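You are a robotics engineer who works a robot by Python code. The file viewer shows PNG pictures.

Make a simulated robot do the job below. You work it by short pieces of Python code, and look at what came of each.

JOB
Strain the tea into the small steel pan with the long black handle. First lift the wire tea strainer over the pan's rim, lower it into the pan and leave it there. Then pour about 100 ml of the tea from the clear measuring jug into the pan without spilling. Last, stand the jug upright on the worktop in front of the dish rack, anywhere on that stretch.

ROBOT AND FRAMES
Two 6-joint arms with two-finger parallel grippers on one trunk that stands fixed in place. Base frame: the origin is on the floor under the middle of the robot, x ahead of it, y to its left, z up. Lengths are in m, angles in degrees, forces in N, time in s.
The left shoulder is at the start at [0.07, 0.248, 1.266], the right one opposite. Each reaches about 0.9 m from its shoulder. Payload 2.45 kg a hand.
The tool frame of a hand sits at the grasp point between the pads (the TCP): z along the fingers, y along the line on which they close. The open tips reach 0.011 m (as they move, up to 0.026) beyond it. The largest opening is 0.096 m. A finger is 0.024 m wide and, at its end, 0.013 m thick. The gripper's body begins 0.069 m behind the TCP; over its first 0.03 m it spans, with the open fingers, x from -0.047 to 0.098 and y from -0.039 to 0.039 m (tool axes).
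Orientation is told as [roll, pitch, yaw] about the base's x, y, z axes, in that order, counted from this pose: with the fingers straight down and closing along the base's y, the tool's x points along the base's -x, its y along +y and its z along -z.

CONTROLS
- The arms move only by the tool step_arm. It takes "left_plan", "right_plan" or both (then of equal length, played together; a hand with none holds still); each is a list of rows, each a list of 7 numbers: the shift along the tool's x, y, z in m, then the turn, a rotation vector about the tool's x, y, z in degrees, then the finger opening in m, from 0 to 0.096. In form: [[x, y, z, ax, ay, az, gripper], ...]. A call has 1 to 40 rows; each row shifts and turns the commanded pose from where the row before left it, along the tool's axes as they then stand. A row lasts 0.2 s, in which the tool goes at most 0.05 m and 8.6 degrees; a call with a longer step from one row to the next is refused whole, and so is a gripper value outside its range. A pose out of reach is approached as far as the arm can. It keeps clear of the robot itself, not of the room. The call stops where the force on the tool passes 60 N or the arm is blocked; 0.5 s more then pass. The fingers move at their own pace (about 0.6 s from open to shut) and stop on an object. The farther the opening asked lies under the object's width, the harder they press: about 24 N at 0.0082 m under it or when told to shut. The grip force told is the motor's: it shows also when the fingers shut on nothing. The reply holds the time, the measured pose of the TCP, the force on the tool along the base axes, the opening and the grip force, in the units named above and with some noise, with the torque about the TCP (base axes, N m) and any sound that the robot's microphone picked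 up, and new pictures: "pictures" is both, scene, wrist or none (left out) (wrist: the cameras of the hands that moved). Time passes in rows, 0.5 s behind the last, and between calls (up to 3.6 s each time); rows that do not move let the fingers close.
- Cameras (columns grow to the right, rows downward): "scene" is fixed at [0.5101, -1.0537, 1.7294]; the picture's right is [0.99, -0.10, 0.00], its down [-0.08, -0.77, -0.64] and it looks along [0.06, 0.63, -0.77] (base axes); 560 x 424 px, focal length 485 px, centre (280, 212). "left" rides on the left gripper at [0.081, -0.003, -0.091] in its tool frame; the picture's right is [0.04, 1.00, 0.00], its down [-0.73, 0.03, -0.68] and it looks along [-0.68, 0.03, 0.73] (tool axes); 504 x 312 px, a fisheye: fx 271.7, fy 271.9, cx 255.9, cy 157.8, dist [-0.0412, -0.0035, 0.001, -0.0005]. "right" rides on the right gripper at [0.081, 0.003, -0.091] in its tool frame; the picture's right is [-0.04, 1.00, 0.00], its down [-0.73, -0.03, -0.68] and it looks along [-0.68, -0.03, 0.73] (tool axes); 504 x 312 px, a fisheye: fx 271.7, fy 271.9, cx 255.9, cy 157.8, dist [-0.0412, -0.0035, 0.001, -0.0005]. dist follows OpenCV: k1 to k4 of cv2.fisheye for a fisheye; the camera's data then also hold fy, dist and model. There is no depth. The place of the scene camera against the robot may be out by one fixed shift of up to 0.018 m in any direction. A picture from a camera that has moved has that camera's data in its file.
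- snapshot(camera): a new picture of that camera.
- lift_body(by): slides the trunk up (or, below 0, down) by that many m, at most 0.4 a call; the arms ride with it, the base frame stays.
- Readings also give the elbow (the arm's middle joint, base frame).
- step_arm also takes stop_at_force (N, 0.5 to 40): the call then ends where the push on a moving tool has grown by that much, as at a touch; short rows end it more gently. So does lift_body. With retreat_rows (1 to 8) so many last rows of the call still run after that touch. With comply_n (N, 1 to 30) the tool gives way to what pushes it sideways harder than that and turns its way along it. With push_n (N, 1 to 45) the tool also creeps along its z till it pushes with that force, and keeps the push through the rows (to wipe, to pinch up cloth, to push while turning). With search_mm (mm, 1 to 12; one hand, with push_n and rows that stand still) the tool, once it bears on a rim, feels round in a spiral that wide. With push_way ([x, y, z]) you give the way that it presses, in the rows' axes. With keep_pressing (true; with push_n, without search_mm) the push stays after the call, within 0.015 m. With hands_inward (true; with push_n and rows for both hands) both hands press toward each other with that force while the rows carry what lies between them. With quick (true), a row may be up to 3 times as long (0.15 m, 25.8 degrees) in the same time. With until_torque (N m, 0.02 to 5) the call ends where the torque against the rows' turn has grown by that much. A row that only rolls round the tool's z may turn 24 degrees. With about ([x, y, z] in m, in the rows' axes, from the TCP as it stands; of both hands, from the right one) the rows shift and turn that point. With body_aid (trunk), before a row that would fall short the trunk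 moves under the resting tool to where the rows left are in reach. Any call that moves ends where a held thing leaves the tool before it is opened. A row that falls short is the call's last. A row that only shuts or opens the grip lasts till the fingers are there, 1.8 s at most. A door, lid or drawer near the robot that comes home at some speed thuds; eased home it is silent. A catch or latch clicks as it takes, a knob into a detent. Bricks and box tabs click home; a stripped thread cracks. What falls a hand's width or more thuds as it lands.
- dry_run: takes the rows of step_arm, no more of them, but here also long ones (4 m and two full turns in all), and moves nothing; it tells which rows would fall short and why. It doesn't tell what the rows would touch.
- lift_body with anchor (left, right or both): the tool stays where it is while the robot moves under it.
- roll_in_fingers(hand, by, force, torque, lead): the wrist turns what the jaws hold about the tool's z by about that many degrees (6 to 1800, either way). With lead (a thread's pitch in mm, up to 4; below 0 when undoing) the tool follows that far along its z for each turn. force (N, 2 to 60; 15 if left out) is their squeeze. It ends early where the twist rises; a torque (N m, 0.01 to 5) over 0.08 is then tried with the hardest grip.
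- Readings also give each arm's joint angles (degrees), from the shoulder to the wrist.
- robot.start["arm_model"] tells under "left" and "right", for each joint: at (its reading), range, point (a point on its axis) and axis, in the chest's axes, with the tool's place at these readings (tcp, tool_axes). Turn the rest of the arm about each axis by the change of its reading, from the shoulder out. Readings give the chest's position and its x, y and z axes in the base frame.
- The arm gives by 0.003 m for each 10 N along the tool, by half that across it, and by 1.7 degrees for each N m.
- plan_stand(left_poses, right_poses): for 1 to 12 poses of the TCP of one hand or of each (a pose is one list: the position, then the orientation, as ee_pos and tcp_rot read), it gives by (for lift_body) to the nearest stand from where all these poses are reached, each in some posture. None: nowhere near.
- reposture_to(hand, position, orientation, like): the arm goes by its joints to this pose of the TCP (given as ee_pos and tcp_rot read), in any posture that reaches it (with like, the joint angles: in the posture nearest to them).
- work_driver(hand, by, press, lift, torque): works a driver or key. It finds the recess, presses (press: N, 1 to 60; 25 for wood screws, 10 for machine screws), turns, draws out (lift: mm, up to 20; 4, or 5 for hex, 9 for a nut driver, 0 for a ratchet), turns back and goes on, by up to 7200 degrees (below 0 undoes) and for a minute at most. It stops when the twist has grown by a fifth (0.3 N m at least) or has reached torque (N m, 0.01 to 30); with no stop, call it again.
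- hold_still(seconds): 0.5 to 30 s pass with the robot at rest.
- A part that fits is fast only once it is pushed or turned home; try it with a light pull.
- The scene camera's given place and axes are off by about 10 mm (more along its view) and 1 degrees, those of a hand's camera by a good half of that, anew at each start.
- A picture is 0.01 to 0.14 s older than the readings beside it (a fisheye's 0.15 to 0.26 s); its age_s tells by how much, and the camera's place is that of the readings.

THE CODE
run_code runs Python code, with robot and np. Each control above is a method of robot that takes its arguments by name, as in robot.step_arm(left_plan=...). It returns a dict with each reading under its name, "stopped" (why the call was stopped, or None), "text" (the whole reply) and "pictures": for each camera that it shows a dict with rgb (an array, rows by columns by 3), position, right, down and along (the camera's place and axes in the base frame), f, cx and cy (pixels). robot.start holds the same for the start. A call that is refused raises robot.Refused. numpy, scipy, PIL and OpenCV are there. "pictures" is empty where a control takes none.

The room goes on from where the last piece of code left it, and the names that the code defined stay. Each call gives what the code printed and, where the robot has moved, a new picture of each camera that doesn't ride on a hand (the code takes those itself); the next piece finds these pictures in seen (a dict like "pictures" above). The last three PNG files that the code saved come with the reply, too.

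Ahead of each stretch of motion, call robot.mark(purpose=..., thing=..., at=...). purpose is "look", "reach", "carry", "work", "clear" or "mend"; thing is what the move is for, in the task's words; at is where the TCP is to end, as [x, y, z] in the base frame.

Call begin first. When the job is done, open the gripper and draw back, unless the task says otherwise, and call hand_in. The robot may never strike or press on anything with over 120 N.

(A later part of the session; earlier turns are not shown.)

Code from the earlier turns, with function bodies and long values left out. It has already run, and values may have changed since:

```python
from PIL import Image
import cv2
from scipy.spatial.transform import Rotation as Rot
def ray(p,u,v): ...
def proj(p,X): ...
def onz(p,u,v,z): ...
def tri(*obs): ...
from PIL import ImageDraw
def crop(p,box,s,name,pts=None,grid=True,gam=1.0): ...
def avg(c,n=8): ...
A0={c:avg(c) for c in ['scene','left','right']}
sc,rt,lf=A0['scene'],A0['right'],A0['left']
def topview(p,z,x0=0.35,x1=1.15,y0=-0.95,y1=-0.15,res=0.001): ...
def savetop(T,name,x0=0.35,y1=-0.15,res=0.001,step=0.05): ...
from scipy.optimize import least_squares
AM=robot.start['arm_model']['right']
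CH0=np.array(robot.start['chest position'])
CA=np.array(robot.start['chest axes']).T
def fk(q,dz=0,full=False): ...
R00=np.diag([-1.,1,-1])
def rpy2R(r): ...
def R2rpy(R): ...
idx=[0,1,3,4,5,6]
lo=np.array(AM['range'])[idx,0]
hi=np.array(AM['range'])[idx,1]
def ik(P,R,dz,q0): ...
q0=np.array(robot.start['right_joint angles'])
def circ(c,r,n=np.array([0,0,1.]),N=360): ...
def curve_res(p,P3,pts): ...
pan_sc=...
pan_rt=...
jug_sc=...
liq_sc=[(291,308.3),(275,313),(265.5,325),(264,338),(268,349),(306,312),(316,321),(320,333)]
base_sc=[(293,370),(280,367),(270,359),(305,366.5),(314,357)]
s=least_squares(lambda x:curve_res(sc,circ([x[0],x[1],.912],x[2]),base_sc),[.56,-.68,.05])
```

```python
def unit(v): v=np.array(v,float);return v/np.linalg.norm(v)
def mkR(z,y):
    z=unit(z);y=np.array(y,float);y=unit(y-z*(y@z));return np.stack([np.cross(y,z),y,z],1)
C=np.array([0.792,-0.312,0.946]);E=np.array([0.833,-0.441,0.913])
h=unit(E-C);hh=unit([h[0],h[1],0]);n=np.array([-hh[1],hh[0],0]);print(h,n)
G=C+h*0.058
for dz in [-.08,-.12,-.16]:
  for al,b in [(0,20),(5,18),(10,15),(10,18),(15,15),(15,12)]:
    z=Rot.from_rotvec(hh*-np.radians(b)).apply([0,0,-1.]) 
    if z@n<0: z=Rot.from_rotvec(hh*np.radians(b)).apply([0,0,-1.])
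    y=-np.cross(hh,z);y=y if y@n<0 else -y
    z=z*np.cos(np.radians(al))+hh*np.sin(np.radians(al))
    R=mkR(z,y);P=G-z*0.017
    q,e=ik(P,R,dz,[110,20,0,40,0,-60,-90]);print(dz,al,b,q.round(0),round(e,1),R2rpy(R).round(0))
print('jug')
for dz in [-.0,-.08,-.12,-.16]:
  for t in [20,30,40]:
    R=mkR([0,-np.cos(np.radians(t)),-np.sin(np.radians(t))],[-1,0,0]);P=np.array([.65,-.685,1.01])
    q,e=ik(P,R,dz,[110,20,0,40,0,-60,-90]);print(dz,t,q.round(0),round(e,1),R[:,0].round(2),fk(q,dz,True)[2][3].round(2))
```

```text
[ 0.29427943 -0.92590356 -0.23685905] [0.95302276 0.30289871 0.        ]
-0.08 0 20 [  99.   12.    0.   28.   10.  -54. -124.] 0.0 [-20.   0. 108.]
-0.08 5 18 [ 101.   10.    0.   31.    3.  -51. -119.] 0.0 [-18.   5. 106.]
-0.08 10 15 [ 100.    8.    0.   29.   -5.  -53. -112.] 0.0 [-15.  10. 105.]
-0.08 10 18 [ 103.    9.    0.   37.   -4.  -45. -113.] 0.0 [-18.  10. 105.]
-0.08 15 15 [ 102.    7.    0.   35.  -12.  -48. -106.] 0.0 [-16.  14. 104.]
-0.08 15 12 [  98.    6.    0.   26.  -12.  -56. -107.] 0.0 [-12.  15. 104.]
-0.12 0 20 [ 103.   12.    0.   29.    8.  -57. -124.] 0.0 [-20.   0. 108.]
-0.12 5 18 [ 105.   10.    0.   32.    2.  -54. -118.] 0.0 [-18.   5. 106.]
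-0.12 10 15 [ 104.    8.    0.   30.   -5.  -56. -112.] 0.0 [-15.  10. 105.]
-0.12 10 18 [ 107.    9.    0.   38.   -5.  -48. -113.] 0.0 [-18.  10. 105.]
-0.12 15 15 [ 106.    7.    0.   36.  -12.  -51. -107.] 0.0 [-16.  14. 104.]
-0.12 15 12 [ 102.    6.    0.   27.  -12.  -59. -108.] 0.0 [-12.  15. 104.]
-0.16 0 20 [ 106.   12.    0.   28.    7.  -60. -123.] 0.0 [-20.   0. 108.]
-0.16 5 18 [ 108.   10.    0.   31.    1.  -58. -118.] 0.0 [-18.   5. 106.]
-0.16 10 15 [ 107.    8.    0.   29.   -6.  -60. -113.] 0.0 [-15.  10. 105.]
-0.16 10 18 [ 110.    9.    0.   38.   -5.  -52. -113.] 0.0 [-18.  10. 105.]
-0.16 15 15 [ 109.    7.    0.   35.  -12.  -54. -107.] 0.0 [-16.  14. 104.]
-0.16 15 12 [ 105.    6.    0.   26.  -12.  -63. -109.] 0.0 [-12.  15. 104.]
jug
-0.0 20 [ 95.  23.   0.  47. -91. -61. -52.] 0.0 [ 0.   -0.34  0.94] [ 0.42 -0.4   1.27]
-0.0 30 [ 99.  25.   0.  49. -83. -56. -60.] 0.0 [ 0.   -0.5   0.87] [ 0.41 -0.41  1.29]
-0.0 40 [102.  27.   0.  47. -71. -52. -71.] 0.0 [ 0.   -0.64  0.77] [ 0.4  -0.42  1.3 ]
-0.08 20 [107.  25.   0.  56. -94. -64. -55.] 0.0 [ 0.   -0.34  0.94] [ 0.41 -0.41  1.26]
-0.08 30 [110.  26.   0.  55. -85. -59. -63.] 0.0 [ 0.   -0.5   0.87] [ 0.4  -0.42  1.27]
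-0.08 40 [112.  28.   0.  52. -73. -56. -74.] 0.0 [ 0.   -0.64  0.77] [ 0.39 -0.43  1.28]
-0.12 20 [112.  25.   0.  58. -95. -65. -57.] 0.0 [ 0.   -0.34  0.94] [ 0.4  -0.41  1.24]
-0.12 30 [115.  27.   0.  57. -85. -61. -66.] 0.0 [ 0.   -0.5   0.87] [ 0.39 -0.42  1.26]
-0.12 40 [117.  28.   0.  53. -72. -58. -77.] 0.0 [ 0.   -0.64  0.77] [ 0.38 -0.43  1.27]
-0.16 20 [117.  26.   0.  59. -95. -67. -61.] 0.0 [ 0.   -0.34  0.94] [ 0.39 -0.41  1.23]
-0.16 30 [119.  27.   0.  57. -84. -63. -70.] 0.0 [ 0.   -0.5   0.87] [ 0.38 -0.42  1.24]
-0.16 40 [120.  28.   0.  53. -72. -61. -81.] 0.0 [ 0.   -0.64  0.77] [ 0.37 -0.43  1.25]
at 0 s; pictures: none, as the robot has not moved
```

```python
def Rz(a): return Rot.from_euler('z',a,degrees=True).as_matrix()
def Rv(ax,a): return Rot.from_rotvec(unit(ax)*np.radians(a)).as_matrix()
dz=-0.11
t=30;Rg=mkR([0,-np.cos(np.radians(t)),-np.sin(np.radians(t))],[-1,0,0]);Pg=np.array([.65,-.685,1.01])
lip0=np.array([.502,-.692,1.062])
for yaw in [0,15,30]:
    q=np.array([115,27,0,57,-85,-61,-66.])
    for th in [0,30,50,65,75,85]:
        M=Rz(yaw)@Rv([0,-1,0],th);L=np.array([.675,-.455,1.01+max(0,65-th)/65*.15])
        q,e=ik(L+M@(Pg-lip0),M@Rg,dz,q);print('pour',yaw,th,q.round(0),round(e,1))
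for yaw in [30,45,60,75]:
    M=Rz(yaw);q,e=ik(np.array([.81,-.39,.912])+M@(Pg-np.array([.567,-.69,.912])),M@Rg,dz,[115,27,0,57,-85,-61,-66.]);print('place',yaw,q.round(0),round(e,1))
al,b=8,17
z=Rv(hh,b)@np.array([0,0,-1.])
if z@n<0: z=Rv(hh,-b)@np.array([0,0,-1.])
y=np.cross(hh,z);y=y if y@n<0 else -y
z=z*np.cos(np.radians(al))+hh*np.sin(np.radians(al));Rs=mkR(z,y);Ps=G-z*0.017
print(Rs,Ps)
M=Rv(n,38); M=M if (M@h)[2]>0 else Rv(n,-38)
print(M@h)
q,e=ik(np.array([.665,-.455,.95])+M@(Ps-C),M@Rs,dz,[110,20,0,40,0,-60,-90]);print('strainer in pan',q.round(0),e,M@Rs)
for back in [0,.06,.12]:
    q,e=ik(Ps-z*back,Rs,dz,[110,20,0,40,0,-60,-90]);print(back,q.round(0),e)
```

```text
pour 0 0 [ 99.   2.   0.  11. -61. -77. -89.] 41.9
pour 0 30 [ 99.   2.   0.  11. -64. -70. -63.] 12.9
pour 0 50 [113.   2.   0.  43. -80. -61. -22.] 0.0
pour 0 65 [119.   2.   0.  62. -97. -59.  10.] 0.0
pour 0 75 [ 123.    2.    0.   72. -105.  -62.   27.] 0.0
pour 0 85 [ 127.    3.    0.   80. -112.  -67.   43.] 0.0
pour 15 0 [100.  -1.   0.  11. -60. -75. -96.] 7.8
pour 15 30 [115.  -0.   0.  46. -72. -54. -49.] 0.0
pour 15 50 [123.   1.   0.  66. -95. -47.  -8.] 0.0
pour 15 65 [ 126.    3.    0.   79. -115.  -50.   24.] 0.0
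pour 15 75 [ 130.    4.    0.   86. -124.  -55.   40.] 0.0
pour 15 85 [ 132.    5.    0.   93. -131.  -61.   55.] 0.0
pour 30 0 [119.  -3.   0.  53. -68. -55. -80.] 0.0
pour 30 30 [126.  -1.   0.  69. -88. -39. -35.] 0.0
pour 30 50 [ 130.    2.    0.   82. -118.  -38.    9.] 0.0
pour 30 65 [ 132.    5.    0.   91. -138.  -46.   39.] 0.0
pour 30 75 [ 134.    8.    0.   97. -147.  -52.   52.] 0.0
pour 30 85 [ 136.   11.    0.  102. -153.  -60.   64.] 0.0
place 30 [ 91.  -4.   0.  11. -62. -57. -94.] 22.8
place 45 [103.  -4.   0.  37. -70. -44. -86.] 0.0
place 60 [114.  -2.   0.  61. -95. -27. -66.] 0.0
place 75 [ 119.    2.    0.   75. -140.  -19.  -33.] 0.0
[[ 0.26117216 -0.91138019  0.31808057]
 [-0.95607304 -0.28966347 -0.04493797]
 [ 0.1330919  -0.2923717  -0.94699806]] [ 0.80366084 -0.36493846  0.94836114]
[ 0.27606555 -0.8685965   0.41149475]
strainer in pan [ 129.   19.    0.   93. -109.  -36.  -34.] 2.9512152770771246e-12 [[ 0.1727664  -0.85685782  0.48574318]
 [-0.67791835 -0.46120947 -0.57246182]
 [ 0.71454775 -0.23039205 -0.66056114]]
0 [ 104.    9.    0.   33.   -2.  -52. -115.] 1.6805150054649335e-11
0.06 [ 115.   10.    0.   45.   -5.  -51. -114.] 4.411394502726877e-13
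0.12 [ 123.   10.    0.   52.   -6.  -52. -113.] 2.582805690540356e-13
at 0 s; pictures: none, as the robot has not moved
```

```python
from scipy.spatial.transform import Slerp
from scipy.interpolate import PchipInterpolator, CubicSpline
ST={}
LOG=[]
def upd(r):
    ST['P']=np.array(r['right_ee_pos']);ST['R']=rpy2R(r['right_tcp_rot']);ST['r']=r;ST['q']=np.array(r['right_joint angles']);LOG.append(r)
def show(r):
    print({k.replace('right_',''):v for k,v in r.items() if k.startswith('right') or k in('stopped','time_s','chest position','sound','sounds')})
    for l in r['text'].split('\n'):
        if not l.startswith(('left_','right_','time_s','chest','trunk')): print('  >',l)
def rows_from(poses,grips,P=None,R=None):
    P=ST['P'] if P is None else P;R=ST['R'] if R is None else R;rows=[]
    for (P2,R2),g in zip(poses,grips):
        d=R.T@(P2-P);a=np.degrees(Rot.from_matrix(R.T@R2).as_rotvec());rows.append([*map(float,d),*map(float,a),float(g)]);P,R=P2,R2
    return rows
def ease(n,a=0.25):
    t=(np.arange(n)+.5)/n;v=np.minimum(1,np.minimum(t,1-t)/a+0.1);return np.cumsum(v)/v.sum()
def path(way,n,P=None,R=None,a=0.25,ts=None):
    P=ST['P'] if P is None else P;R=ST['R'] if R is None else R
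    Ps_=np.array([P]+[w[0] for w in way]);Rs_=[R]+[w[1] for w in way]
    if ts is None:
        L=[max(np.linalg.norm(Ps_[i+1]-Ps_[i])/.05,np.degrees(Rot.from_matrix(Rs_[i].T@Rs_[i+1]).magnitude())/8.6,1e-6) for i in range(len(way))]
        ts=np.r_[0,np.cumsum(L)]/sum(L)
    rv=np.array([Rot.from_matrix(x@R.T).as_rotvec() for x in Rs_])
    f=PchipInterpolator(ts,np.c_[Ps_,rv]);o=f(np.clip(ease(n,a),0,1))
    return [(x[:3],Rot.from_rotvec(x[3:]).as_matrix()@R) for x in o]
def chk(rows):
    r=np.array(rows);print('rows',len(r),'max step',np.linalg.norm(r[:,:3],axis=1).max().round(4),np.linalg.norm(r[:,3:6],axis=1).max().round(2))
def ikpath(poses,dz=-0.11):
    q=ST['q'].copy();Q=[]
    for P,R in poses:
        q,e=ik(P,R,dz,q);Q.append(np.r_[q,e])
    return np.array(Q)
def hand(n=6):
    p=avg('right',n);p['P']=ST['P'].copy();p['R']=ST['R'].copy();return p
def big(p,name,s=2):
    im=Image.fromarray(np.asarray(p['rgb']).clip(0,255).astype(np.uint8));im.resize((im.width*s,im.height*s),Image.LANCZOS).save(name)
upd(robot.start); rt['P']=ST['P'].copy(); rt['R']=ST['R'].copy()
pre=Ps-Rs[:,2]*0.09
robot.mark(purpose='reach',thing='wire tea strainer',at=[float(x) for x in pre])
r=robot.lift_body(by=-0.11);upd(r);show(r)
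mid=(ST['P']+pre)/2+[0,0.01,0.025]
Rm=Slerp([0,1],Rot.from_matrix([ST['R'],Rs]))(0.55).as_matrix()
poses=path([(mid,Rm),(pre,Rs)],18)
rows=rows_from(poses,np.linspace(.09,.04,18));chk(rows)
print(ikpath(poses)[::3].round(0))
d=robot.dry_run(right_plan=rows);print(d['text'])
```

```text
{'stopped': None, 'time_s': 2.0, 'ee_pos': [0.4413, -0.4882, 1.0927], 'tcp_rot': [0.1, 0.2, 0.1], 'contact_force': [0.7, -0.2, -1.0], 'moment': [0.0, -0.02, 0.02], 'gripper_width': 0.0961, 'grasp_force': 0.1, 'joint angles': [170.2, 49.2, 0.0, 106.9, -52.8, -69.6, 13.5], 'elbow': [0.1426, -0.5315, 1.3946], 'chest position': [0.0032, -0.0012, 1.1549]}
rows 18 max step 0.0294 7.49
[[ 168.   48.    0.  106.  -51.  -68.   11.    0.]
 [ 162.   38.    0.  103.  -45.  -61.   -5.    0.]
 [ 153.   27.    0.   96.  -36.  -53.  -31.    0.]
 [ 145.   19.    0.   86.  -26.  -49.  -57.    0.]
 [ 135.   14.    0.   73.  -17.  -47.  -84.    0.]
 [ 123.   11.    0.   55.   -8.  -49. -107.    0.]]
every row is in reach
at 2 s; pictures: scene
```

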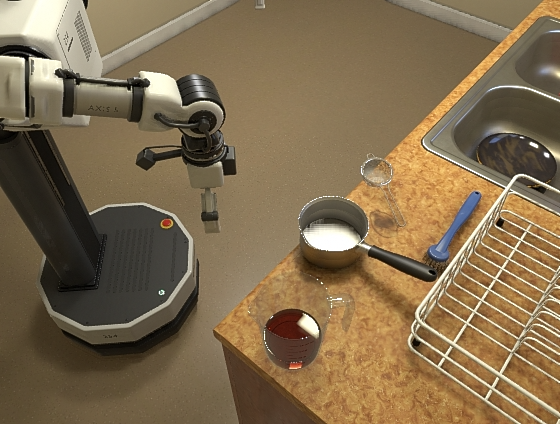

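```python
H1=hand();SC1=avg('scene',4)
r=robot.step_arm(right_plan=rows);upd(r);show(r)
H2=hand();SC2=avg('scene',4)
big(H1,'a.png');big(H2,'b.png');big(SC2,'c.png')
```

```text
{'stopped': None, 'time_s': 7.5, 'ee_pos': [0.7754, -0.3611, 1.0346], 'tcp_rot': [-17.0, 7.7, 105.2], 'contact_force': [0.9, 1.0, -0.2], 'moment': [-0.01, 0.01, -0.01], 'gripper_width': 0.04, 'grasp_force': 0.0, 'joint angles': [120.5, 10.0, 0.0, 51.3, -6.1, -50.1, -112.7], 'elbow': [0.4044, -0.3122, 1.318], "right joints allow a turn about the tool's z of": [280.0, -60.0], 'chest position': [0.005, -0.0004, 1.1562]}
  > right joints allow a turn about the tool's z of: [280.0, -60.0]
at 7 s; pictures: scene, a.png, b.png, c.png
```

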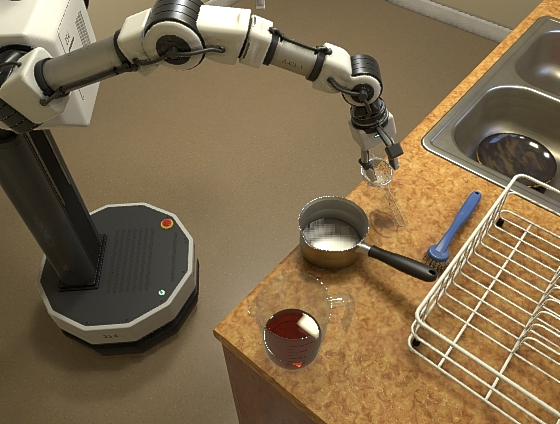

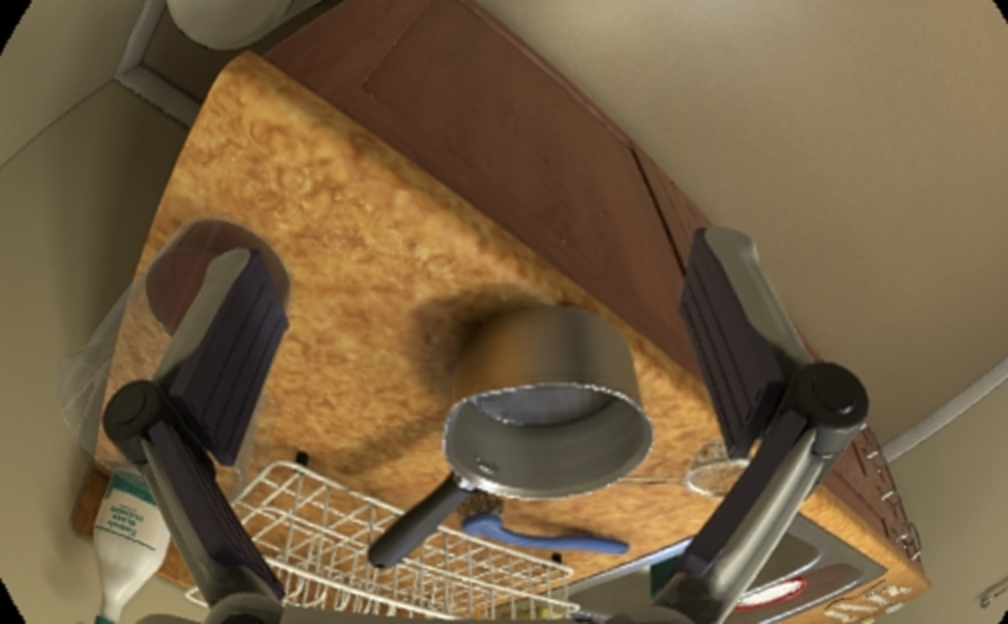

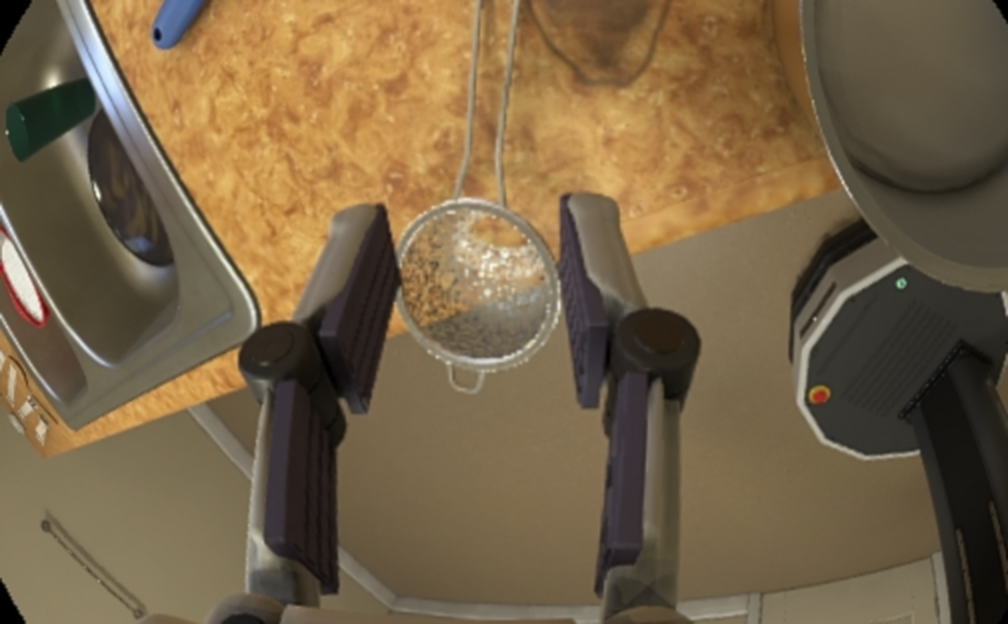

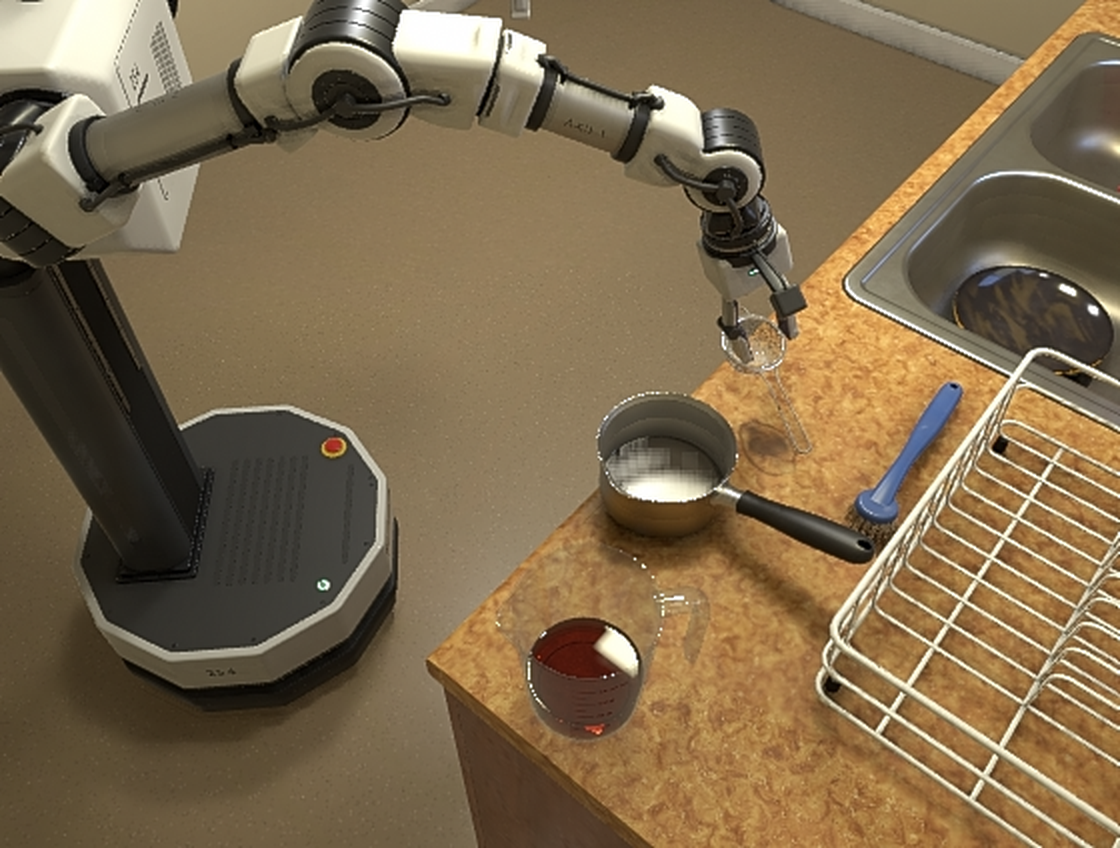

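```python
crop(H2,(160,0,320,210),5,'a.png')
crop(H1,(175,180,385,295),6,'b.png')
crop(H2,(385,0,504,215),5,'c.png')
```

```text
at 7 s; pictures: a.png, b.png, c.png
```

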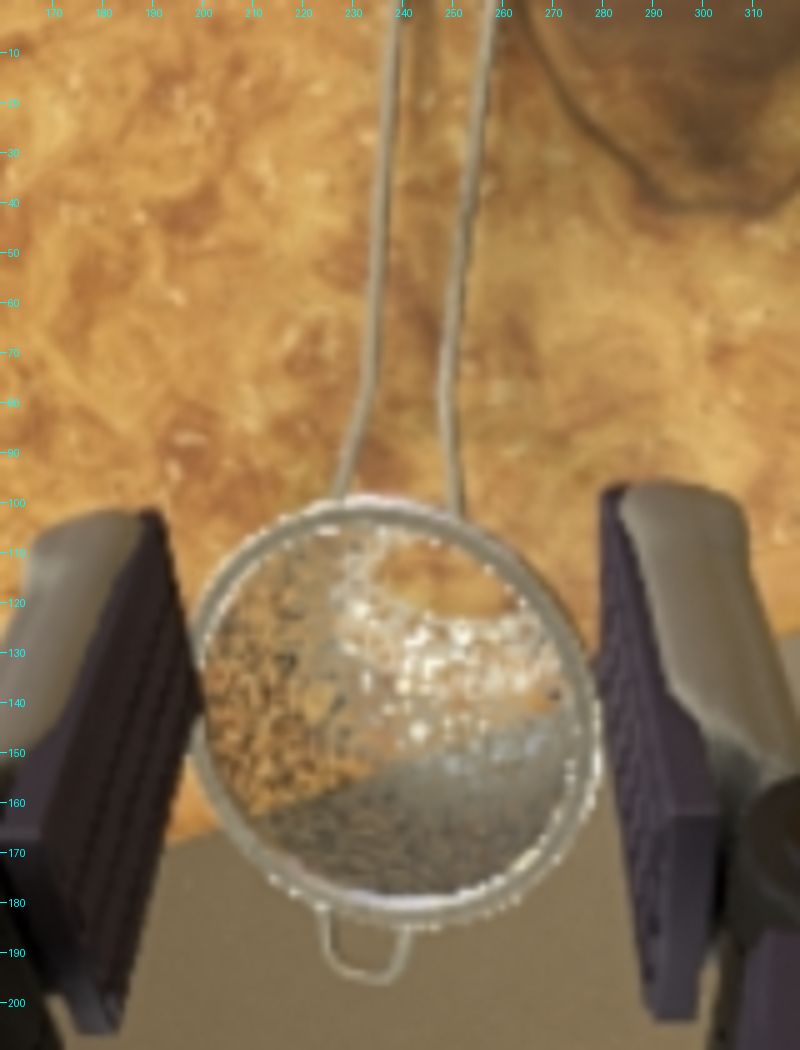

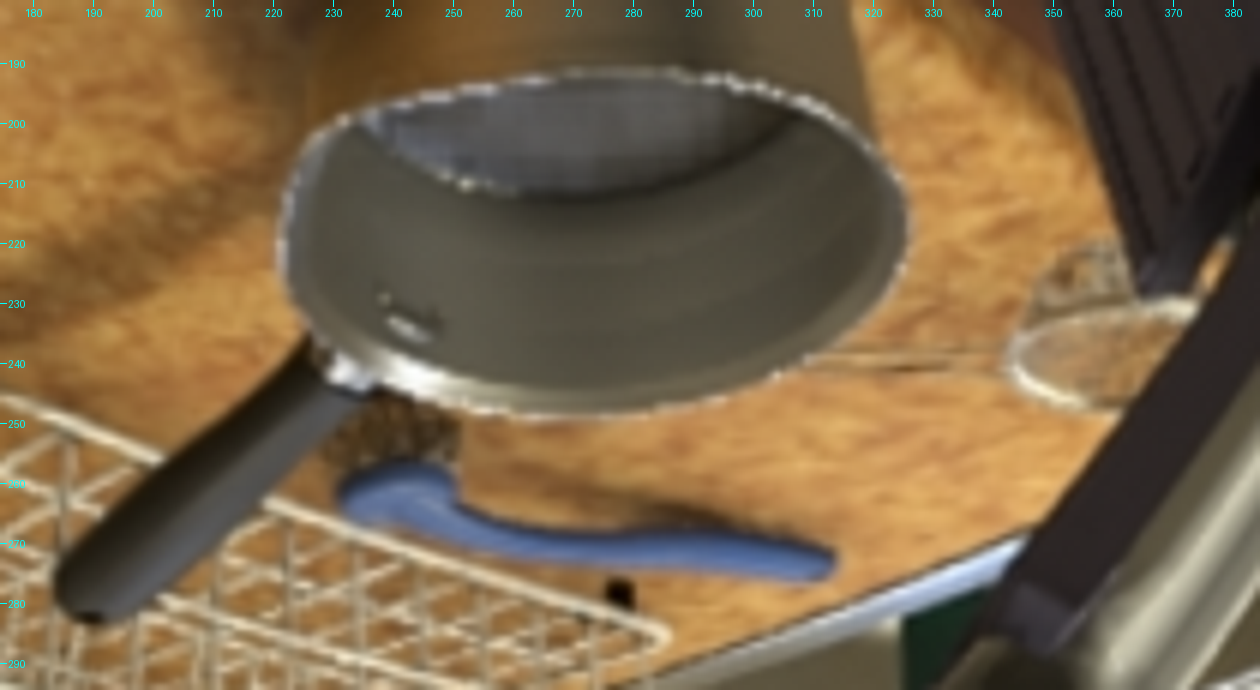

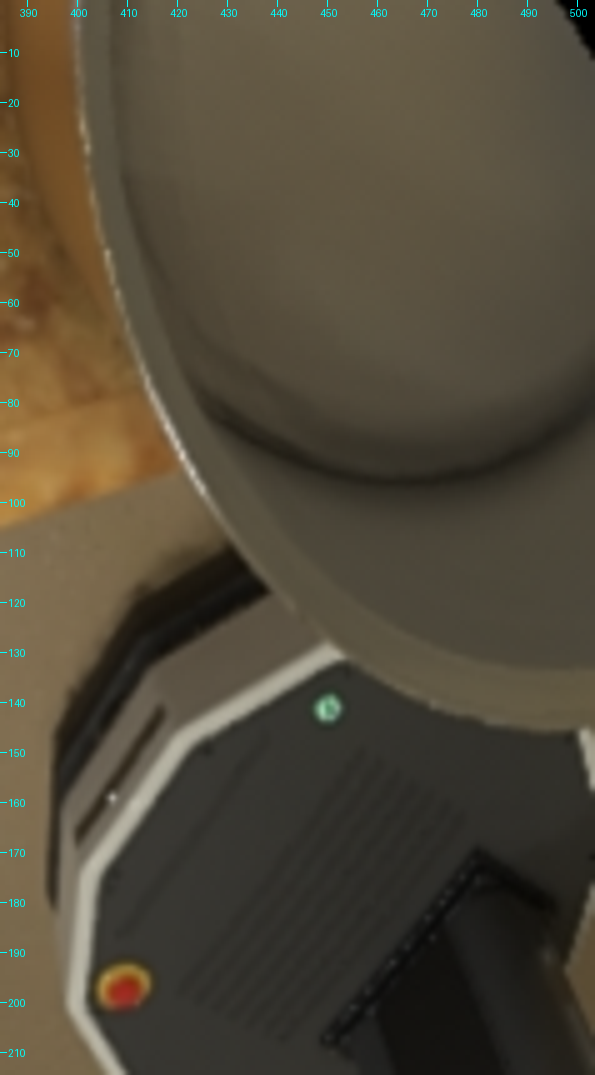

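```python
def hp(T):
    g=T.mean(2).astype(np.float32);return cv2.GaussianBlur(g,(0,0),1.2)-cv2.GaussianBlur(g,(0,0),7)
def match(pa,pb,z,W=22,S=22,step=22,thr=0.6,x0=0.35,y1=-0.15):
    Ta,Tb=topview(pa,z),topview(pb,z);a,b=hp(Ta),hp(Tb);out=[]
    def wood(T): 
        return (T[...,0]>T[...,2]*1.7)&(T[...,0]>110)&(T[...,1]>T[...,2]*1.25)
    wa,wb=wood(Ta),wood(Tb)
    for v in range(W+S,a.shape[0]-W-S,step):
        for u in range(W+S,a.shape[1]-W-S,step):
            if wa[v-W:v+W+1,u-W:u+W+1].mean()<.985: continue
            m=cv2.matchTemplate(b[v-W-S:v+W+S+1,u-W-S:u+W+S+1],a[v-W:v+W+1,u-W:u+W+1],cv2.TM_CCOEFF_NORMED)
            j,i=np.unravel_index(m.argmax(),m.shape)
            if m[j,i]<thr or min(i,j)<1 or max(i,j)>2*S-1: continue
            if wb[v+j-S-W:v+j-S+W+1,u+i-S-W:u+i-S+W+1].mean()<.97: continue
            di=.5*(m[j,i-1]-m[j,i+1])/(m[j,i-1]-2*m[j,i]+m[j,i+1]);dj=.5*(m[j-1,i]-m[j+1,i])/(m[j-1,i]-2*m[j,i]+m[j+1,i])
            Xa=np.array([x0+u*.001,y1-v*.001,z]);Xb=Xa+[(i+di-S)*.001,-(j+dj-S)*.001,0]
            out.append((proj(pa,Xa)[0],proj(pb,Xb)[0],Xa,Xb,m[j,i]))
    return out
V={'sc':sc,'rt':rt,'H1':H1,'H2':H2}
MM={}
for a_,b_ in [('sc','rt'),('sc','H1'),('sc','H2'),('rt','H1'),('H2','rt')]:
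    o=match(V[a_],V[b_],0.91);MM[(a_,b_)]=o;print(a_,b_,len(o))
    for m in o[::2]: print('   ',m[2][:2].round(3),((m[3]-m[2])[:2]*1000).round(1),round(float(m[4]),2))
```

```text
sc rt 71
    [ 0.922 -0.282] [-14.    3.2] 0.6
    [ 0.966 -0.282] [-14.7   3.6] 0.76
    [ 0.944 -0.304] [-14.1   4.1] 0.77
    [ 0.988 -0.304] [-14.3   3.8] 0.81
    [ 0.922 -0.326] [-13.6   3.7] 0.8
    [ 0.966 -0.326] [-13.9   4.1] 0.78
    [ 1.01  -0.326] [-13.8   4.2] 0.7
    [ 0.79  -0.348] [-12.7   1.8] 0.88
    [ 0.9   -0.348] [-13.    2.9] 0.85
    [ 0.944 -0.348] [-13.2   3.9] 0.83
    [ 0.988 -0.348] [-13.4   4.1] 0.76
    [ 0.812 -0.37 ] [-12.2   1.9] 0.71
    [ 0.9  -0.37] [-12.8   2.8] 0.88
    [ 0.944 -0.37 ] [-12.7   3.5] 0.81
    [ 0.878 -0.392] [-12.    2.4] 0.79
    [ 0.922 -0.392] [-12.3   3.1] 0.86
    [ 0.878 -0.414] [-11.2   2.1] 0.77
    [ 0.922 -0.414] [-11.8   2.6] 0.85
    [ 0.9   -0.436] [-11.3   2.3] 0.82
    [ 0.878 -0.458] [-11.   2.] 0.79
    [ 0.57  -0.546] [-11.5  -4.1] 0.82
    [ 0.57  -0.568] [-11.   -4.4] 0.94
    [ 0.548 -0.59 ] [-10.9  -5. ] 0.81
    [ 0.592 -0.59 ] [-10.8  -4.6] 0.8
    [ 0.702 -0.59 ] [-9.2 -2.5] 0.85
    [ 0.504 -0.612] [-11.3  -6.6] 0.76
    [ 0.746 -0.612] [-8.3 -2.4] 0.86
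    [ 0.79  -0.612] [-8.6 -1.6] 0.79
    [ 0.702 -0.634] [-8.6 -3.4] 0.8
    [ 0.746 -0.634] [-8.2 -2.7] 0.92
    [ 0.482 -0.656] [-10.8  -7.8] 0.94
    [ 0.68  -0.656] [-8.2 -4.1] 0.78
    [ 0.724 -0.656] [-7.8 -3.4] 0.92
    [ 0.68  -0.678] [-7.8 -4.8] 0.77
    [ 0.724 -0.678] [-7.7 -3.6] 0.89
    [ 0.746 -0.7  ] [-6.8 -3.5] 0.84
sc H1 54
    [ 0.944 -0.304] [-13.3   5.8] 0.63
    [ 0.922 -0.326] [-12.2   6. ] 0.69
    [ 0.966 -0.326] [-13.    6.6] 0.74
    [ 1.01  -0.326] [-13.3   6.6] 0.66
    [ 0.79  -0.348] [-11.4   4.8] 0.89
    [ 0.922 -0.348] [-11.7   6. ] 0.74
    [ 0.966 -0.348] [-12.8   6.4] 0.79
    [ 0.9  -0.37] [-11.    5.6] 0.86
    [ 0.944 -0.37 ] [-11.7   6. ] 0.76
    [ 0.9   -0.392] [-11.    5.4] 0.85
    [ 0.944 -0.392] [-10.7   6. ] 0.78
    [ 0.922 -0.414] [-10.1   5.3] 0.82
    [ 0.548 -0.568] [-9.7 -3.6] 0.87
    [ 0.526 -0.59 ] [-10.1  -4.9] 0.77
    [ 0.57 -0.59] [-9.2 -3.7] 0.81
    [ 0.614 -0.59 ] [-8.2 -3.1] 0.83
    [ 0.768 -0.59 ] [-6.3 -0.6] 0.81
    [ 0.504 -0.612] [-10.1  -6. ] 0.76
    [ 0.746 -0.612] [-6.1 -1.1] 0.88
    [ 0.79  -0.612] [-5.9 -0.6] 0.77
    [ 0.702 -0.634] [-5.9 -2.6] 0.81
    [ 0.746 -0.634] [-5.4 -1.6] 0.88
    [ 0.482 -0.656] [-9.7 -7.9] 0.94
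    [ 0.702 -0.656] [-5.6 -3. ] 0.89
    [ 0.746 -0.656] [-4.8 -2.3] 0.9
    [ 0.724 -0.678] [-4.8 -3.1] 0.9
    [ 0.724 -0.7  ] [-4.1 -3.4] 0.61
sc H2 29
    [ 0.944 -0.26 ] [ 4.7 19.6] 0.91
    [ 0.944 -0.282] [ 5.5 18.4] 0.9
    [ 0.922 -0.304] [ 4.  16.8] 0.9
    [ 0.966 -0.304] [ 7.2 17.4] 0.91
    [ 0.878 -0.326] [ 2.4 14.4] 0.64
    [ 0.922 -0.326] [ 5.1 15.4] 0.91
    [ 0.966 -0.326] [ 8.1 16.4] 0.89
    [ 1.01  -0.326] [10.9 17.2] 0.92
    [ 0.878 -0.348] [ 2.6 13.4] 0.89
    [ 0.922 -0.348] [ 5.5 14.6] 0.89
    [ 0.966 -0.348] [ 8.4 14.9] 0.91
    [ 0.79 -0.37] [-3.4 10.4] 0.73
    [ 0.878 -0.37 ] [ 2.6 12. ] 0.92
    [ 0.922 -0.37 ] [ 5.6 13. ] 0.9
    [ 0.966 -0.37 ] [ 8.4 14.1] 0.87
rt H1 95
    [ 0.922 -0.304] [1.  2.3] 0.94
    [ 0.966 -0.304] [0.4 2.1] 0.94
    [ 0.9   -0.326] [1.7 2.5] 0.88
    [ 0.944 -0.326] [0.6 2.3] 0.96
    [ 0.988 -0.326] [0.5 2.5] 0.94
    [ 0.746 -0.348] [1.3 3.5] 0.9
    [ 0.79  -0.348] [1.6 3. ] 0.82
    [ 0.9   -0.348] [1.4 2.6] 0.96
    [ 0.944 -0.348] [0.9 2.6] 0.96
    [ 0.834 -0.37 ] [12.1  4. ] 0.64
    [ 0.9  -0.37] [1.7 2.8] 0.98
    [ 0.944 -0.37 ] [0.8 2.8] 0.97
    [ 0.9   -0.392] [1.8 2.8] 0.98
    [ 0.944 -0.392] [0.3 3.1] 0.84
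    [ 0.9   -0.414] [1.7 2.7] 0.97
    [ 0.9   -0.436] [2.1 2.6] 0.97
    [ 0.9  -0.48] [2.7 2.4] 0.94
    [ 0.57  -0.546] [1.7 1.4] 0.96
    [ 0.548 -0.568] [1.7 1.2] 0.97
    [ 0.504 -0.59 ] [1.2 0.9] 0.98
    [ 0.548 -0.59 ] [1.6 1. ] 0.98
    [ 0.592 -0.59 ] [1.8 1.1] 0.99
    [ 0.636 -0.59 ] [2.1 1.3] 0.96
    [ 0.68 -0.59] [2.5 1.2] 0.97
    [ 0.724 -0.59 ] [2.2 1.2] 0.93
    [ 0.768 -0.59 ] [2.1 1.2] 0.81
    [ 0.504 -0.612] [1.3 0.7] 0.97
    [ 0.548 -0.612] [1.7 0.8] 0.98
    [ 0.592 -0.612] [1.9 0.9] 1.0
    [ 0.636 -0.612] [2.2 0.9] 0.99
    [ 0.68  -0.612] [2.5 1.3] 0.97
    [ 0.724 -0.612] [2.3 1.1] 0.94
    [ 0.768 -0.612] [2.7 1.1] 0.88
    [ 0.46  -0.634] [0.9 0.5] 0.97
    [ 0.504 -0.634] [1.4 0.4] 0.96
    [ 0.636 -0.634] [2.3 0.7] 0.98
    [ 0.68  -0.634] [2.6 0.8] 0.98
    [ 0.724 -0.634] [2.7 1. ] 0.97
    [ 0.768 -0.634] [2.8 1. ] 0.91
    [ 0.812 -0.634] [2.1 1.4] 0.91
    [ 0.482 -0.656] [1.2 0.1] 0.98
    [ 0.68  -0.656] [2.5 0.6] 0.97
    [ 0.724 -0.656] [2.9 0.7] 0.98
    [ 0.768 -0.656] [3.2 0.7] 0.92
    [ 0.68  -0.678] [2.7 0.8] 0.8
    [ 0.724 -0.678] [3.  0.7] 0.98
    [ 0.768 -0.678] [2.8 0.7] 0.88
    [ 0.746 -0.7  ] [2.5 0.7] 0.9
H2 rt 18
    [ 0.944 -0.26 ] [-19.4 -15.5] 0.68
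    [ 0.922 -0.282] [-17.9 -13.1] 0.76
    [ 0.966 -0.282] [-21.  -13.1] 0.82
    [ 0.944 -0.304] [-19.6 -11.3] 0.77
    [ 0.9   -0.326] [-16.3 -11.4] 0.8
    [ 0.944 -0.326] [-19.1 -11.2] 0.78
    [ 0.878 -0.348] [-15.6 -10. ] 0.75
    [ 0.922 -0.348] [-17.9 -10.6] 0.79
    [ 0.966 -0.348] [-20.4 -10.1] 0.8
at 7 s; pictures: none, as the robot has not moved
```

```python
def adj_scene(p,x):
    q=dict(p);M=Rot.from_rotvec(np.radians(x[3:6])).as_matrix();q['position']=np.array(p['position'])+x[:3]
    B=np.stack([p['right'],p['down'],p['along']],1);U,_,Vt=np.linalg.svd(B);B=M@U@Vt
    q['right'],q['down'],q['along']=B.T;return q
def adj_hand(p,x,e=np.zeros(6)):
    B=np.stack([p['right'],p['down'],p['along']],1);U,_,Vt=np.linalg.svd(B);B=U@Vt
    q=dict(p);q['position']=np.array(p['position'])+B@x[:3]+e[:3]
    B=Rot.from_rotvec(np.radians(e[3:])).as_matrix()@B@Rot.from_rotvec(np.radians(x[3:6])).as_matrix()
    q['right'],q['down'],q['along']=B.T;return q
def rays(p,uv):
    uv=np.asarray(uv,float);
    if p.get('model')=='fisheye':
        xd=(uv[:,0]-p['cx'])/p['f'];yd=(uv[:,1]-p['cy'])/p['fy'];td=np.hypot(xd,yd)+1e-12;k=p['dist'];t=td.copy()
        for _ in range(12): t=td/(1+k[0]*t**2+k[1]*t**4+k[2]*t**6+k[3]*t**8)
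        d=np.stack([xd*np.sin(t)/td,yd*np.sin(t)/td,np.cos(t)],1)
    else: d=np.stack([(uv[:,0]-p['cx'])/p['f'],(uv[:,1]-p['cy'])/p['f'],np.ones(len(uv))],1)
    w=d@np.stack([p['right'],p['down'],p['along']]);return w/np.linalg.norm(w,axis=1)[:,None]
def onzs(p,uv,z):
    d=rays(p,uv);o=np.array(p['position']);return o+d*((z-o[2])/d[:,2])[:,None]
def cres(p,P3,pts):
    uv=proj(p,P3);pts=np.asarray(pts,float);i=np.linalg.norm(uv[None]-pts[:,None],axis=2).argmin(1)
    t=uv[(i+1)%len(uv)]-uv[i-1];t/=np.linalg.norm(t,axis=1)[:,None]+1e-12;d=pts-uv[i]
    return t[:,0]*d[:,1]-t[:,1]*d[:,0]
pan_H1=[(221.3,220),(223,210),(227,202),(240,197),(260,193),(280,191),(300,193.5),(315,200),(324,211),(326,219),(321,231),(304,242),(285,247.5),(265,249),(250,247.5),(223.5,230)]
pan_H2=[(399.5,5),(401,25),(405.5,50),(413.5,75),(425,98),(443,121),(470,140.5),(490,145)]
ring={'sc':[(360.7,170),(362.5,163.5),(368,159),(376,157.2),(385,159.5),(390,164),(391.7,171),(389.5,180),(383,183.6),(375,183),(366,179)],
 'H2':[(233,100.5),(250,103.5),(265,113),(275.5,129),(278,147),(273,164),(262,176),(243,182.5),(226,180),(210,170),(200,152),(200,127),(210,111),(222,103)],
 'rt':[(333,193),(336,187.5),(344,184),(336,200),(343,203),(352,203.7)],
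 'H1':[(343,239),(347,234),(358,230.8),(370,229.8),(346,244),(354,247)]}
feat={'panhole':{'sc':(431.5,271.5),'rt':(196,231.5),'H1':(189.5,282.3)},
 'brushhole':{'sc':(476.3,192.3),'rt':(306.5,238.5),'H2':(79.5,19)},
 'foot2':{'sc':(500,222),'rt':(276,242),'H1':(277.6,278)},
 'led':{'sc':(161.5,292.3),'H2':(450,141)},'red':{'sc':(166.7,222.5),'H2':(409.3,197.5)}}
hn=['rt','H1','H2']
def cams(x):
    c={'sc':adj_scene(V['sc'],x[0:6])}
    for i,k in enumerate(hn): c[k]=adj_hand(V[k],x[6:12],x[23+6*i:29+6*i])
    return c
MU={k:(np.array([m[0] for m in o]),np.array([m[1] for m in o])) for k,o in MM.items() if len(o)}
def F(x,parts=False):
    c=cams(x);z=x[12];R_={}
    R_['prior']=np.r_[x[0:3]/.012,x[3:6]/.8,x[6:9]/.004,x[9:12]/.5,np.concatenate([np.r_[x[23+6*i:26+6*i]/.0007,x[26+6*i:29+6*i]/.1] for i in range(len(hn))])]
    for (a,b),(ua,ub) in MU.items(): R_[a+b]=((onzs(c[a],ua,z)-onzs(c[b],ub,z))[:,:2]/.0012).ravel()
    pc=circ(x[13:16],x[16]);R_['pan']=np.concatenate([cres(c[k],pc,v) for k,v in PANS.items()])/.7
    rc=circ(x[17:20],x[20],[x[21],x[22],1]);R_['ring']=np.concatenate([cres(c[k],rc,v) for k,v in ring.items()])/.7
    o=[]
    for nme,ob in feat.items():
        A=np.zeros((3,3));b=np.zeros(3)
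        for k,uv in ob.items():
            d=rays(c[k],[uv])[0];M=np.eye(3)-np.outer(d,d);A+=M;b+=M@c[k]['position']
        X=np.linalg.solve(A,b)
        for k,uv in ob.items(): o+=list(proj(c[k],X)[0]-uv)
    R_['feat']=np.array(o)/.7
    return R_ if parts else np.concatenate(list(R_.values()))
PANS={'sc':pan_sc,'rt':pan_rt,'H1':pan_H1,'H2':pan_H2}
x0=np.r_[np.zeros(12),.91,.67,-.473,.975,.071,.792,-.312,.946,.033,.07,-.23,np.zeros(18)]
xs=np.r_[[.001]*3,[.1]*3,[.001]*3,[.1]*3,[.001]*9,.01,.01,([.001]*3+[.1]*3)*3]
s=least_squares(F,x0,x_scale=xs,loss='soft_l1');X=s.x
np.set_printoptions(suppress=True,precision=4,linewidth=160)
sd=np.sqrt(np.diag(np.linalg.inv(s.jac.T@s.jac)))
print('scene',X[:6],sd[:6]);print('mount',X[6:12],sd[6:12]);print('z',X[12],sd[12]);print('pan',X[13:17],sd[13:17]);print('ring',X[17:23],sd[17:23]);print(X[23:].reshape(-1,6))
print({k:round(float(np.median(np.abs(v))),2) for k,v in F(X,True).items()})
CC=cams(X)
```

```text
scene [-0.0049  0.0074  0.0059  0.0527 -0.0932  0.6865] [0.0057 0.0044 0.0056 0.1225 0.1562 0.4076]
mount [ 0.007   0.0021  0.0016 -0.4949  0.1909  0.2683] [0.002  0.0028 0.0037 0.0999 0.2734 0.3157]
z 0.9199133711068221 0.004788769587880716
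pan [ 0.6613 -0.4668  0.9912  0.0691] [0.0017 0.0013 0.0046 0.0005]
ring [ 0.7905 -0.3016  0.9551  0.0345  0.0495 -0.3117] [0.0019 0.002  0.0047 0.0005 0.0226 0.0354]
[[-0.0003  0.0007  0.0001 -0.0187  0.0314  0.025 ]
 [ 0.0004 -0.0007 -0.0001  0.0039 -0.0401 -0.0241]
 [-0.0001 -0.     -0.      0.0009  0.0273 -0.0041]]
{'prior': 0.35, 'scrt': 0.12, 'scH1': 0.13, 'scH2': 0.15, 'rtH1': 0.11, 'H2rt': 0.18, 'pan': 0.55, 'ring': 0.53, 'feat': 0.21}
at 7 s; pictures: none, as the robot has not moved
```

```python
crop(H2,(150,90,320,215),7,'a.png',gam=0.6)
crop(H1,(70,110,160,245),7,'b.png',gam=0.6)
crop(H1,(325,105,415,240),7,'c.png',gam=0.6)
```

```text
at 7 s; pictures: a.png, b.png, c.png
```

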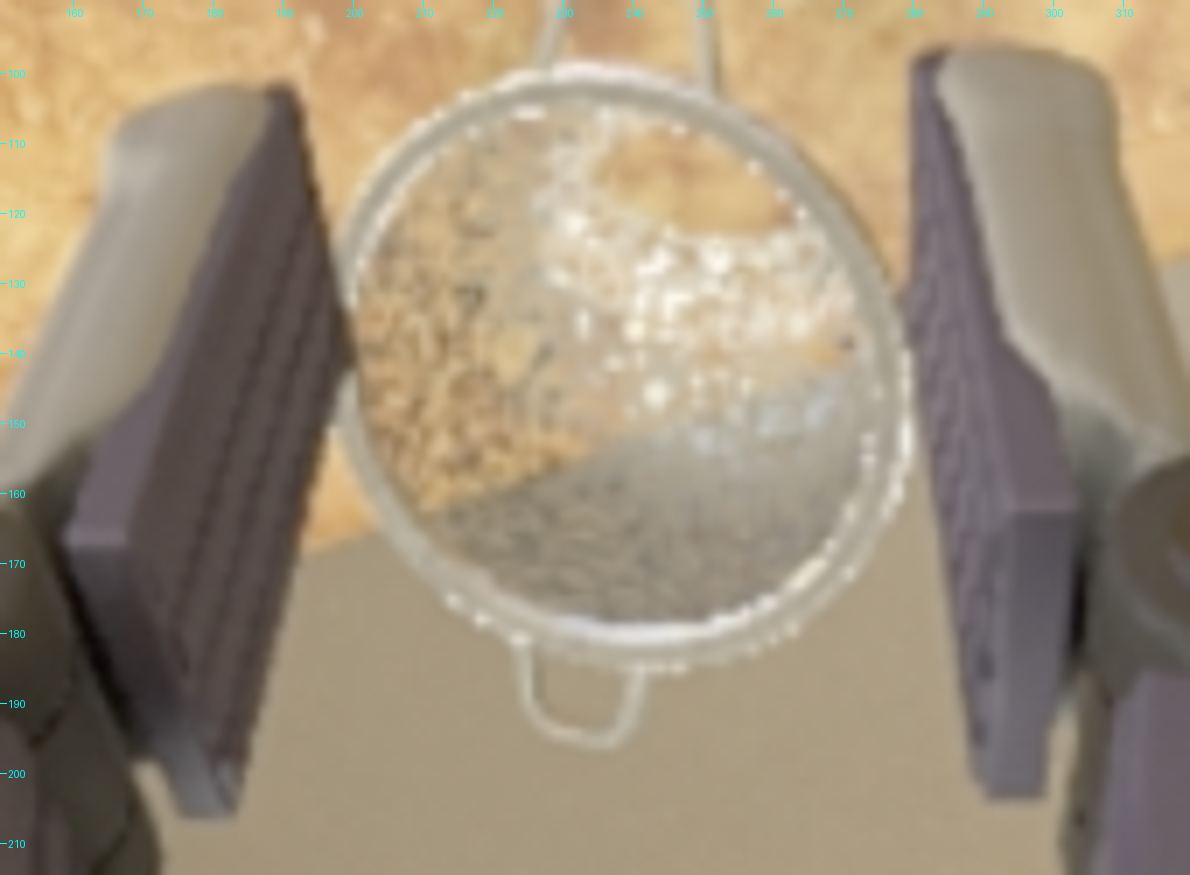

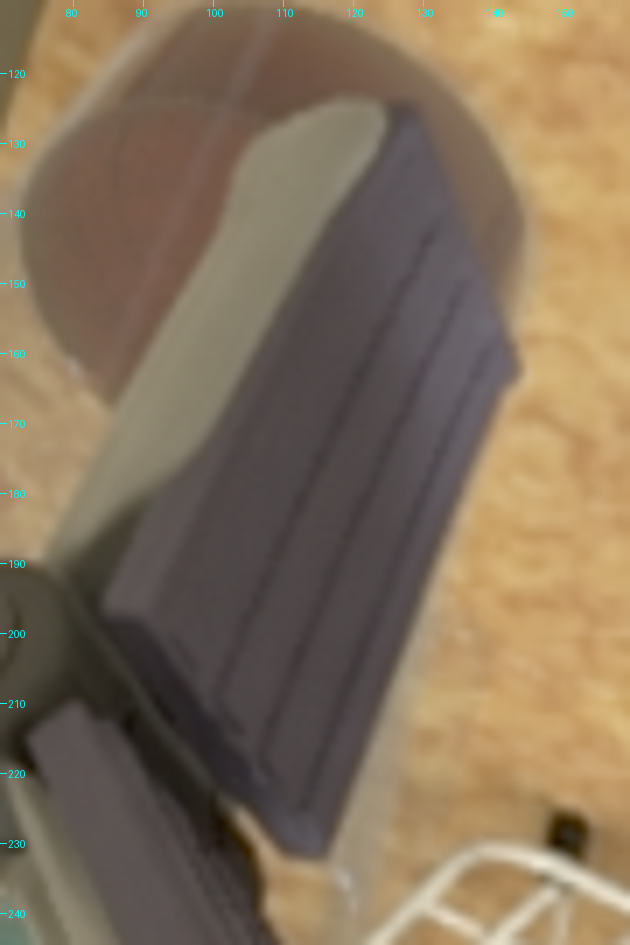

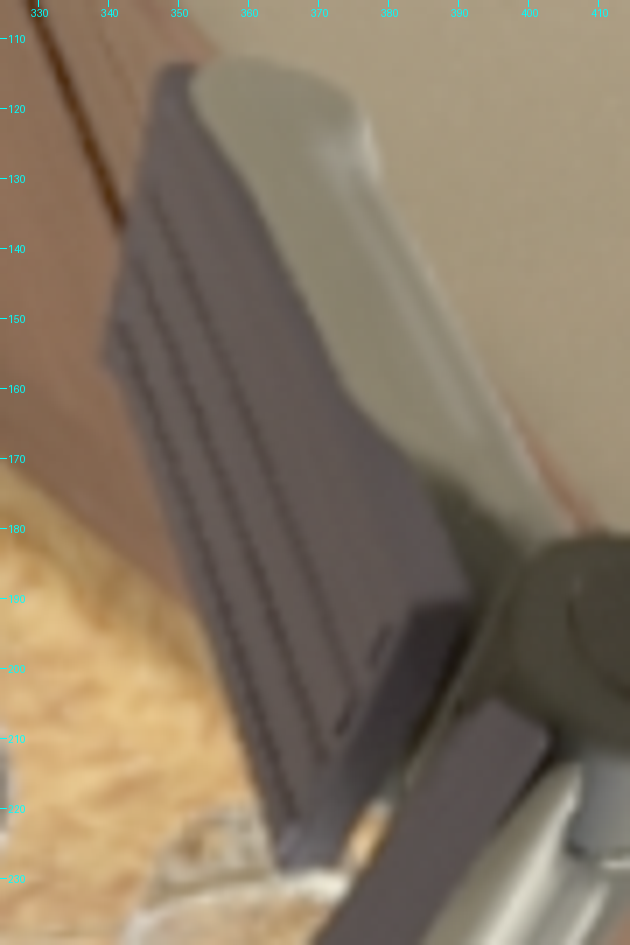

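```python
pads={'H1':(0.0961,[[(128.3,124),(144,162),(90,197.5),(116,232)],[(347,114),(339,155.5),(383.5,191),(364,228.5)]]),
      'H2':(0.04,[[(191.3,101.3),(200.3,139.5),(167.3,167.5),(183,206)],[(279.8,97.5),(278,136),(294.3,162.5),(289.5,203.5)]])}
def F2(x):
    c=cams(x);w,L,zt2,zt1=x[-4:];o=[(w-.0115)/.0007,(zt1-.011)/.0008]
    for k,(op,pp) in pads.items():
        zt=zt1 if k=='H1' else zt2
        cam=adj_hand(V[k],x[6:12])
        for sgn,pl in zip([-1,1],pp):
            Pt=np.array([[w,sgn*op/2,zt],[-w,sgn*op/2,zt],[w,sgn*op/2,zt-L],[-w,sgn*op/2,zt-L]])
            o+=list((proj(cam,V[k]['P']+Pt@V[k]['R'].T)-np.array(pl)).ravel()/1.0)
    return np.r_[F(x[:-4]),o]
s=least_squares(F2,np.r_[X,.0115,.038,.024,.011],x_scale=np.r_[xs,[.001]*4],loss='soft_l1');X2=s.x
sd=np.sqrt(np.diag(np.linalg.inv(s.jac.T@s.jac)))
print('scene',X2[:6],sd[:6]);print('mount',X2[6:12],sd[6:12]);print('z',X2[12],sd[12]);print('pan',X2[13:17],sd[13:17]);print('ring',X2[17:23],sd[17:23]);print(X2[23:-4].reshape(-1,6),X2[-4:]);print(s.fun[-34:].round(1))
CC=cams(X2)
Cc=X2[17:20];Nn=unit([X2[21],X2[22],1])
def onplane(p,uv,c,n):
    d=rays(p,uv);o=np.array(p['position']);return o+d*(((c-o)@n)/(d@n))[:,None]
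wl=[(238.3,2),(236,40),(233.3,76),(228,98)];wr=[(257.2,2),(252.7,40),(248.3,76),(250.5,100)]
print(onplane(CC['H2'],wl,Cc,Nn));print(onplane(CC['H2'],wr,Cc,Nn));print('ear',onplane(CC['H2'],[(232,195)],Cc,Nn),onplane(CC['sc'],[(369.5,153)],Cc,Nn))
print('sc',onplane(CC['sc'],[(384,192),(389,191),(397,222),(405,222),(402,225.7)],Cc,Nn))
print('end',tri((CC['sc'],402,225.7),(CC['rt'],284,195)),onzs(CC['sc'],[(402,225.7)],X2[12]+.001))
print('neck',tri((CC['sc'],384,192),(CC['H2'],248.3,77)),tri((CC['sc'],389,190.5),(CC['H2'],233.3,77)),'ear',tri((CC['sc'],369.5,153),(CC['H2'],232,195)))
```

```text
scene [ 0.0056  0.0102 -0.0057  0.0147 -0.1575  1.3575] [0.0034 0.0022 0.003  0.1186 0.1453 0.2162]
mount [ 0.0053 -0.0007  0.0129 -0.4955  0.6898 -0.1989] [0.0004 0.0006 0.0009 0.0938 0.166  0.1569]
z 0.9102542363714874 0.001513515402897895
pan [ 0.6655 -0.4641  0.9814  0.069 ] [0.0008 0.001  0.0013 0.0003]
ring [ 0.7925 -0.2978  0.9453  0.0344  0.0522 -0.3084] [0.001  0.0017 0.0016 0.0004 0.0225 0.035 ]
[[-0.0005  0.0013 -0.     -0.0276  0.0552  0.0393]
 [ 0.0003 -0.0001 -0.0001 -0.01   -0.0278 -0.0003]
 [ 0.0001 -0.0011  0.0002  0.0326 -0.0276  0.0333]] [0.0112 0.0413 0.0227 0.0109]
[-0.4 -0.1  2.7  0.5  0.8 -1.2  5.7 -0.8  4.2 -0.3  3.9  2.6  3.2 -0.1 -0.4  0.7  0.5  0.8 -1.9 -0.8 -3.1 -0.5  0.  -1.8 -0.8  0.3 -0.6 -0.8  0.2  0.5 -5.5
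  0.3 -4.3  1.6]
[[ 0.8295 -0.4008  0.9117]
 [ 0.8202 -0.3719  0.9211]
 [ 0.8125 -0.3455  0.9296]
 [ 0.8108 -0.3284  0.935 ]]
[[ 0.815  -0.4048  0.9112]
 [ 0.8076 -0.3759  0.9205]
 [ 0.8011 -0.3495  0.9289]
 [ 0.7931 -0.3335  0.9343]]
ear [[ 0.7811 -0.2545  0.9593]] [[ 0.7829 -0.2541  0.9593]]
sc [[ 0.8012 -0.3482  0.9294]
 [ 0.8129 -0.3461  0.9294]
 [ 0.8186 -0.4166  0.9074]
 [ 0.8362 -0.4171  0.9063]
 [ 0.8281 -0.425   0.9043]]
end (array([ 0.8255, -0.4303,  0.9117]), [0.0003, 0.0003]) [[ 0.8254 -0.4303  0.9113]]
neck (array([ 0.8005, -0.3497,  0.9312]), [0.0001, 0.0001]) (array([ 0.8127, -0.3447,  0.9295]), [0.0004, 0.0004]) ear (array([ 0.7802, -0.2622,  0.9667]), [0.0004, 0.0004])
at 7 s; pictures: none, as the robot has not moved
```

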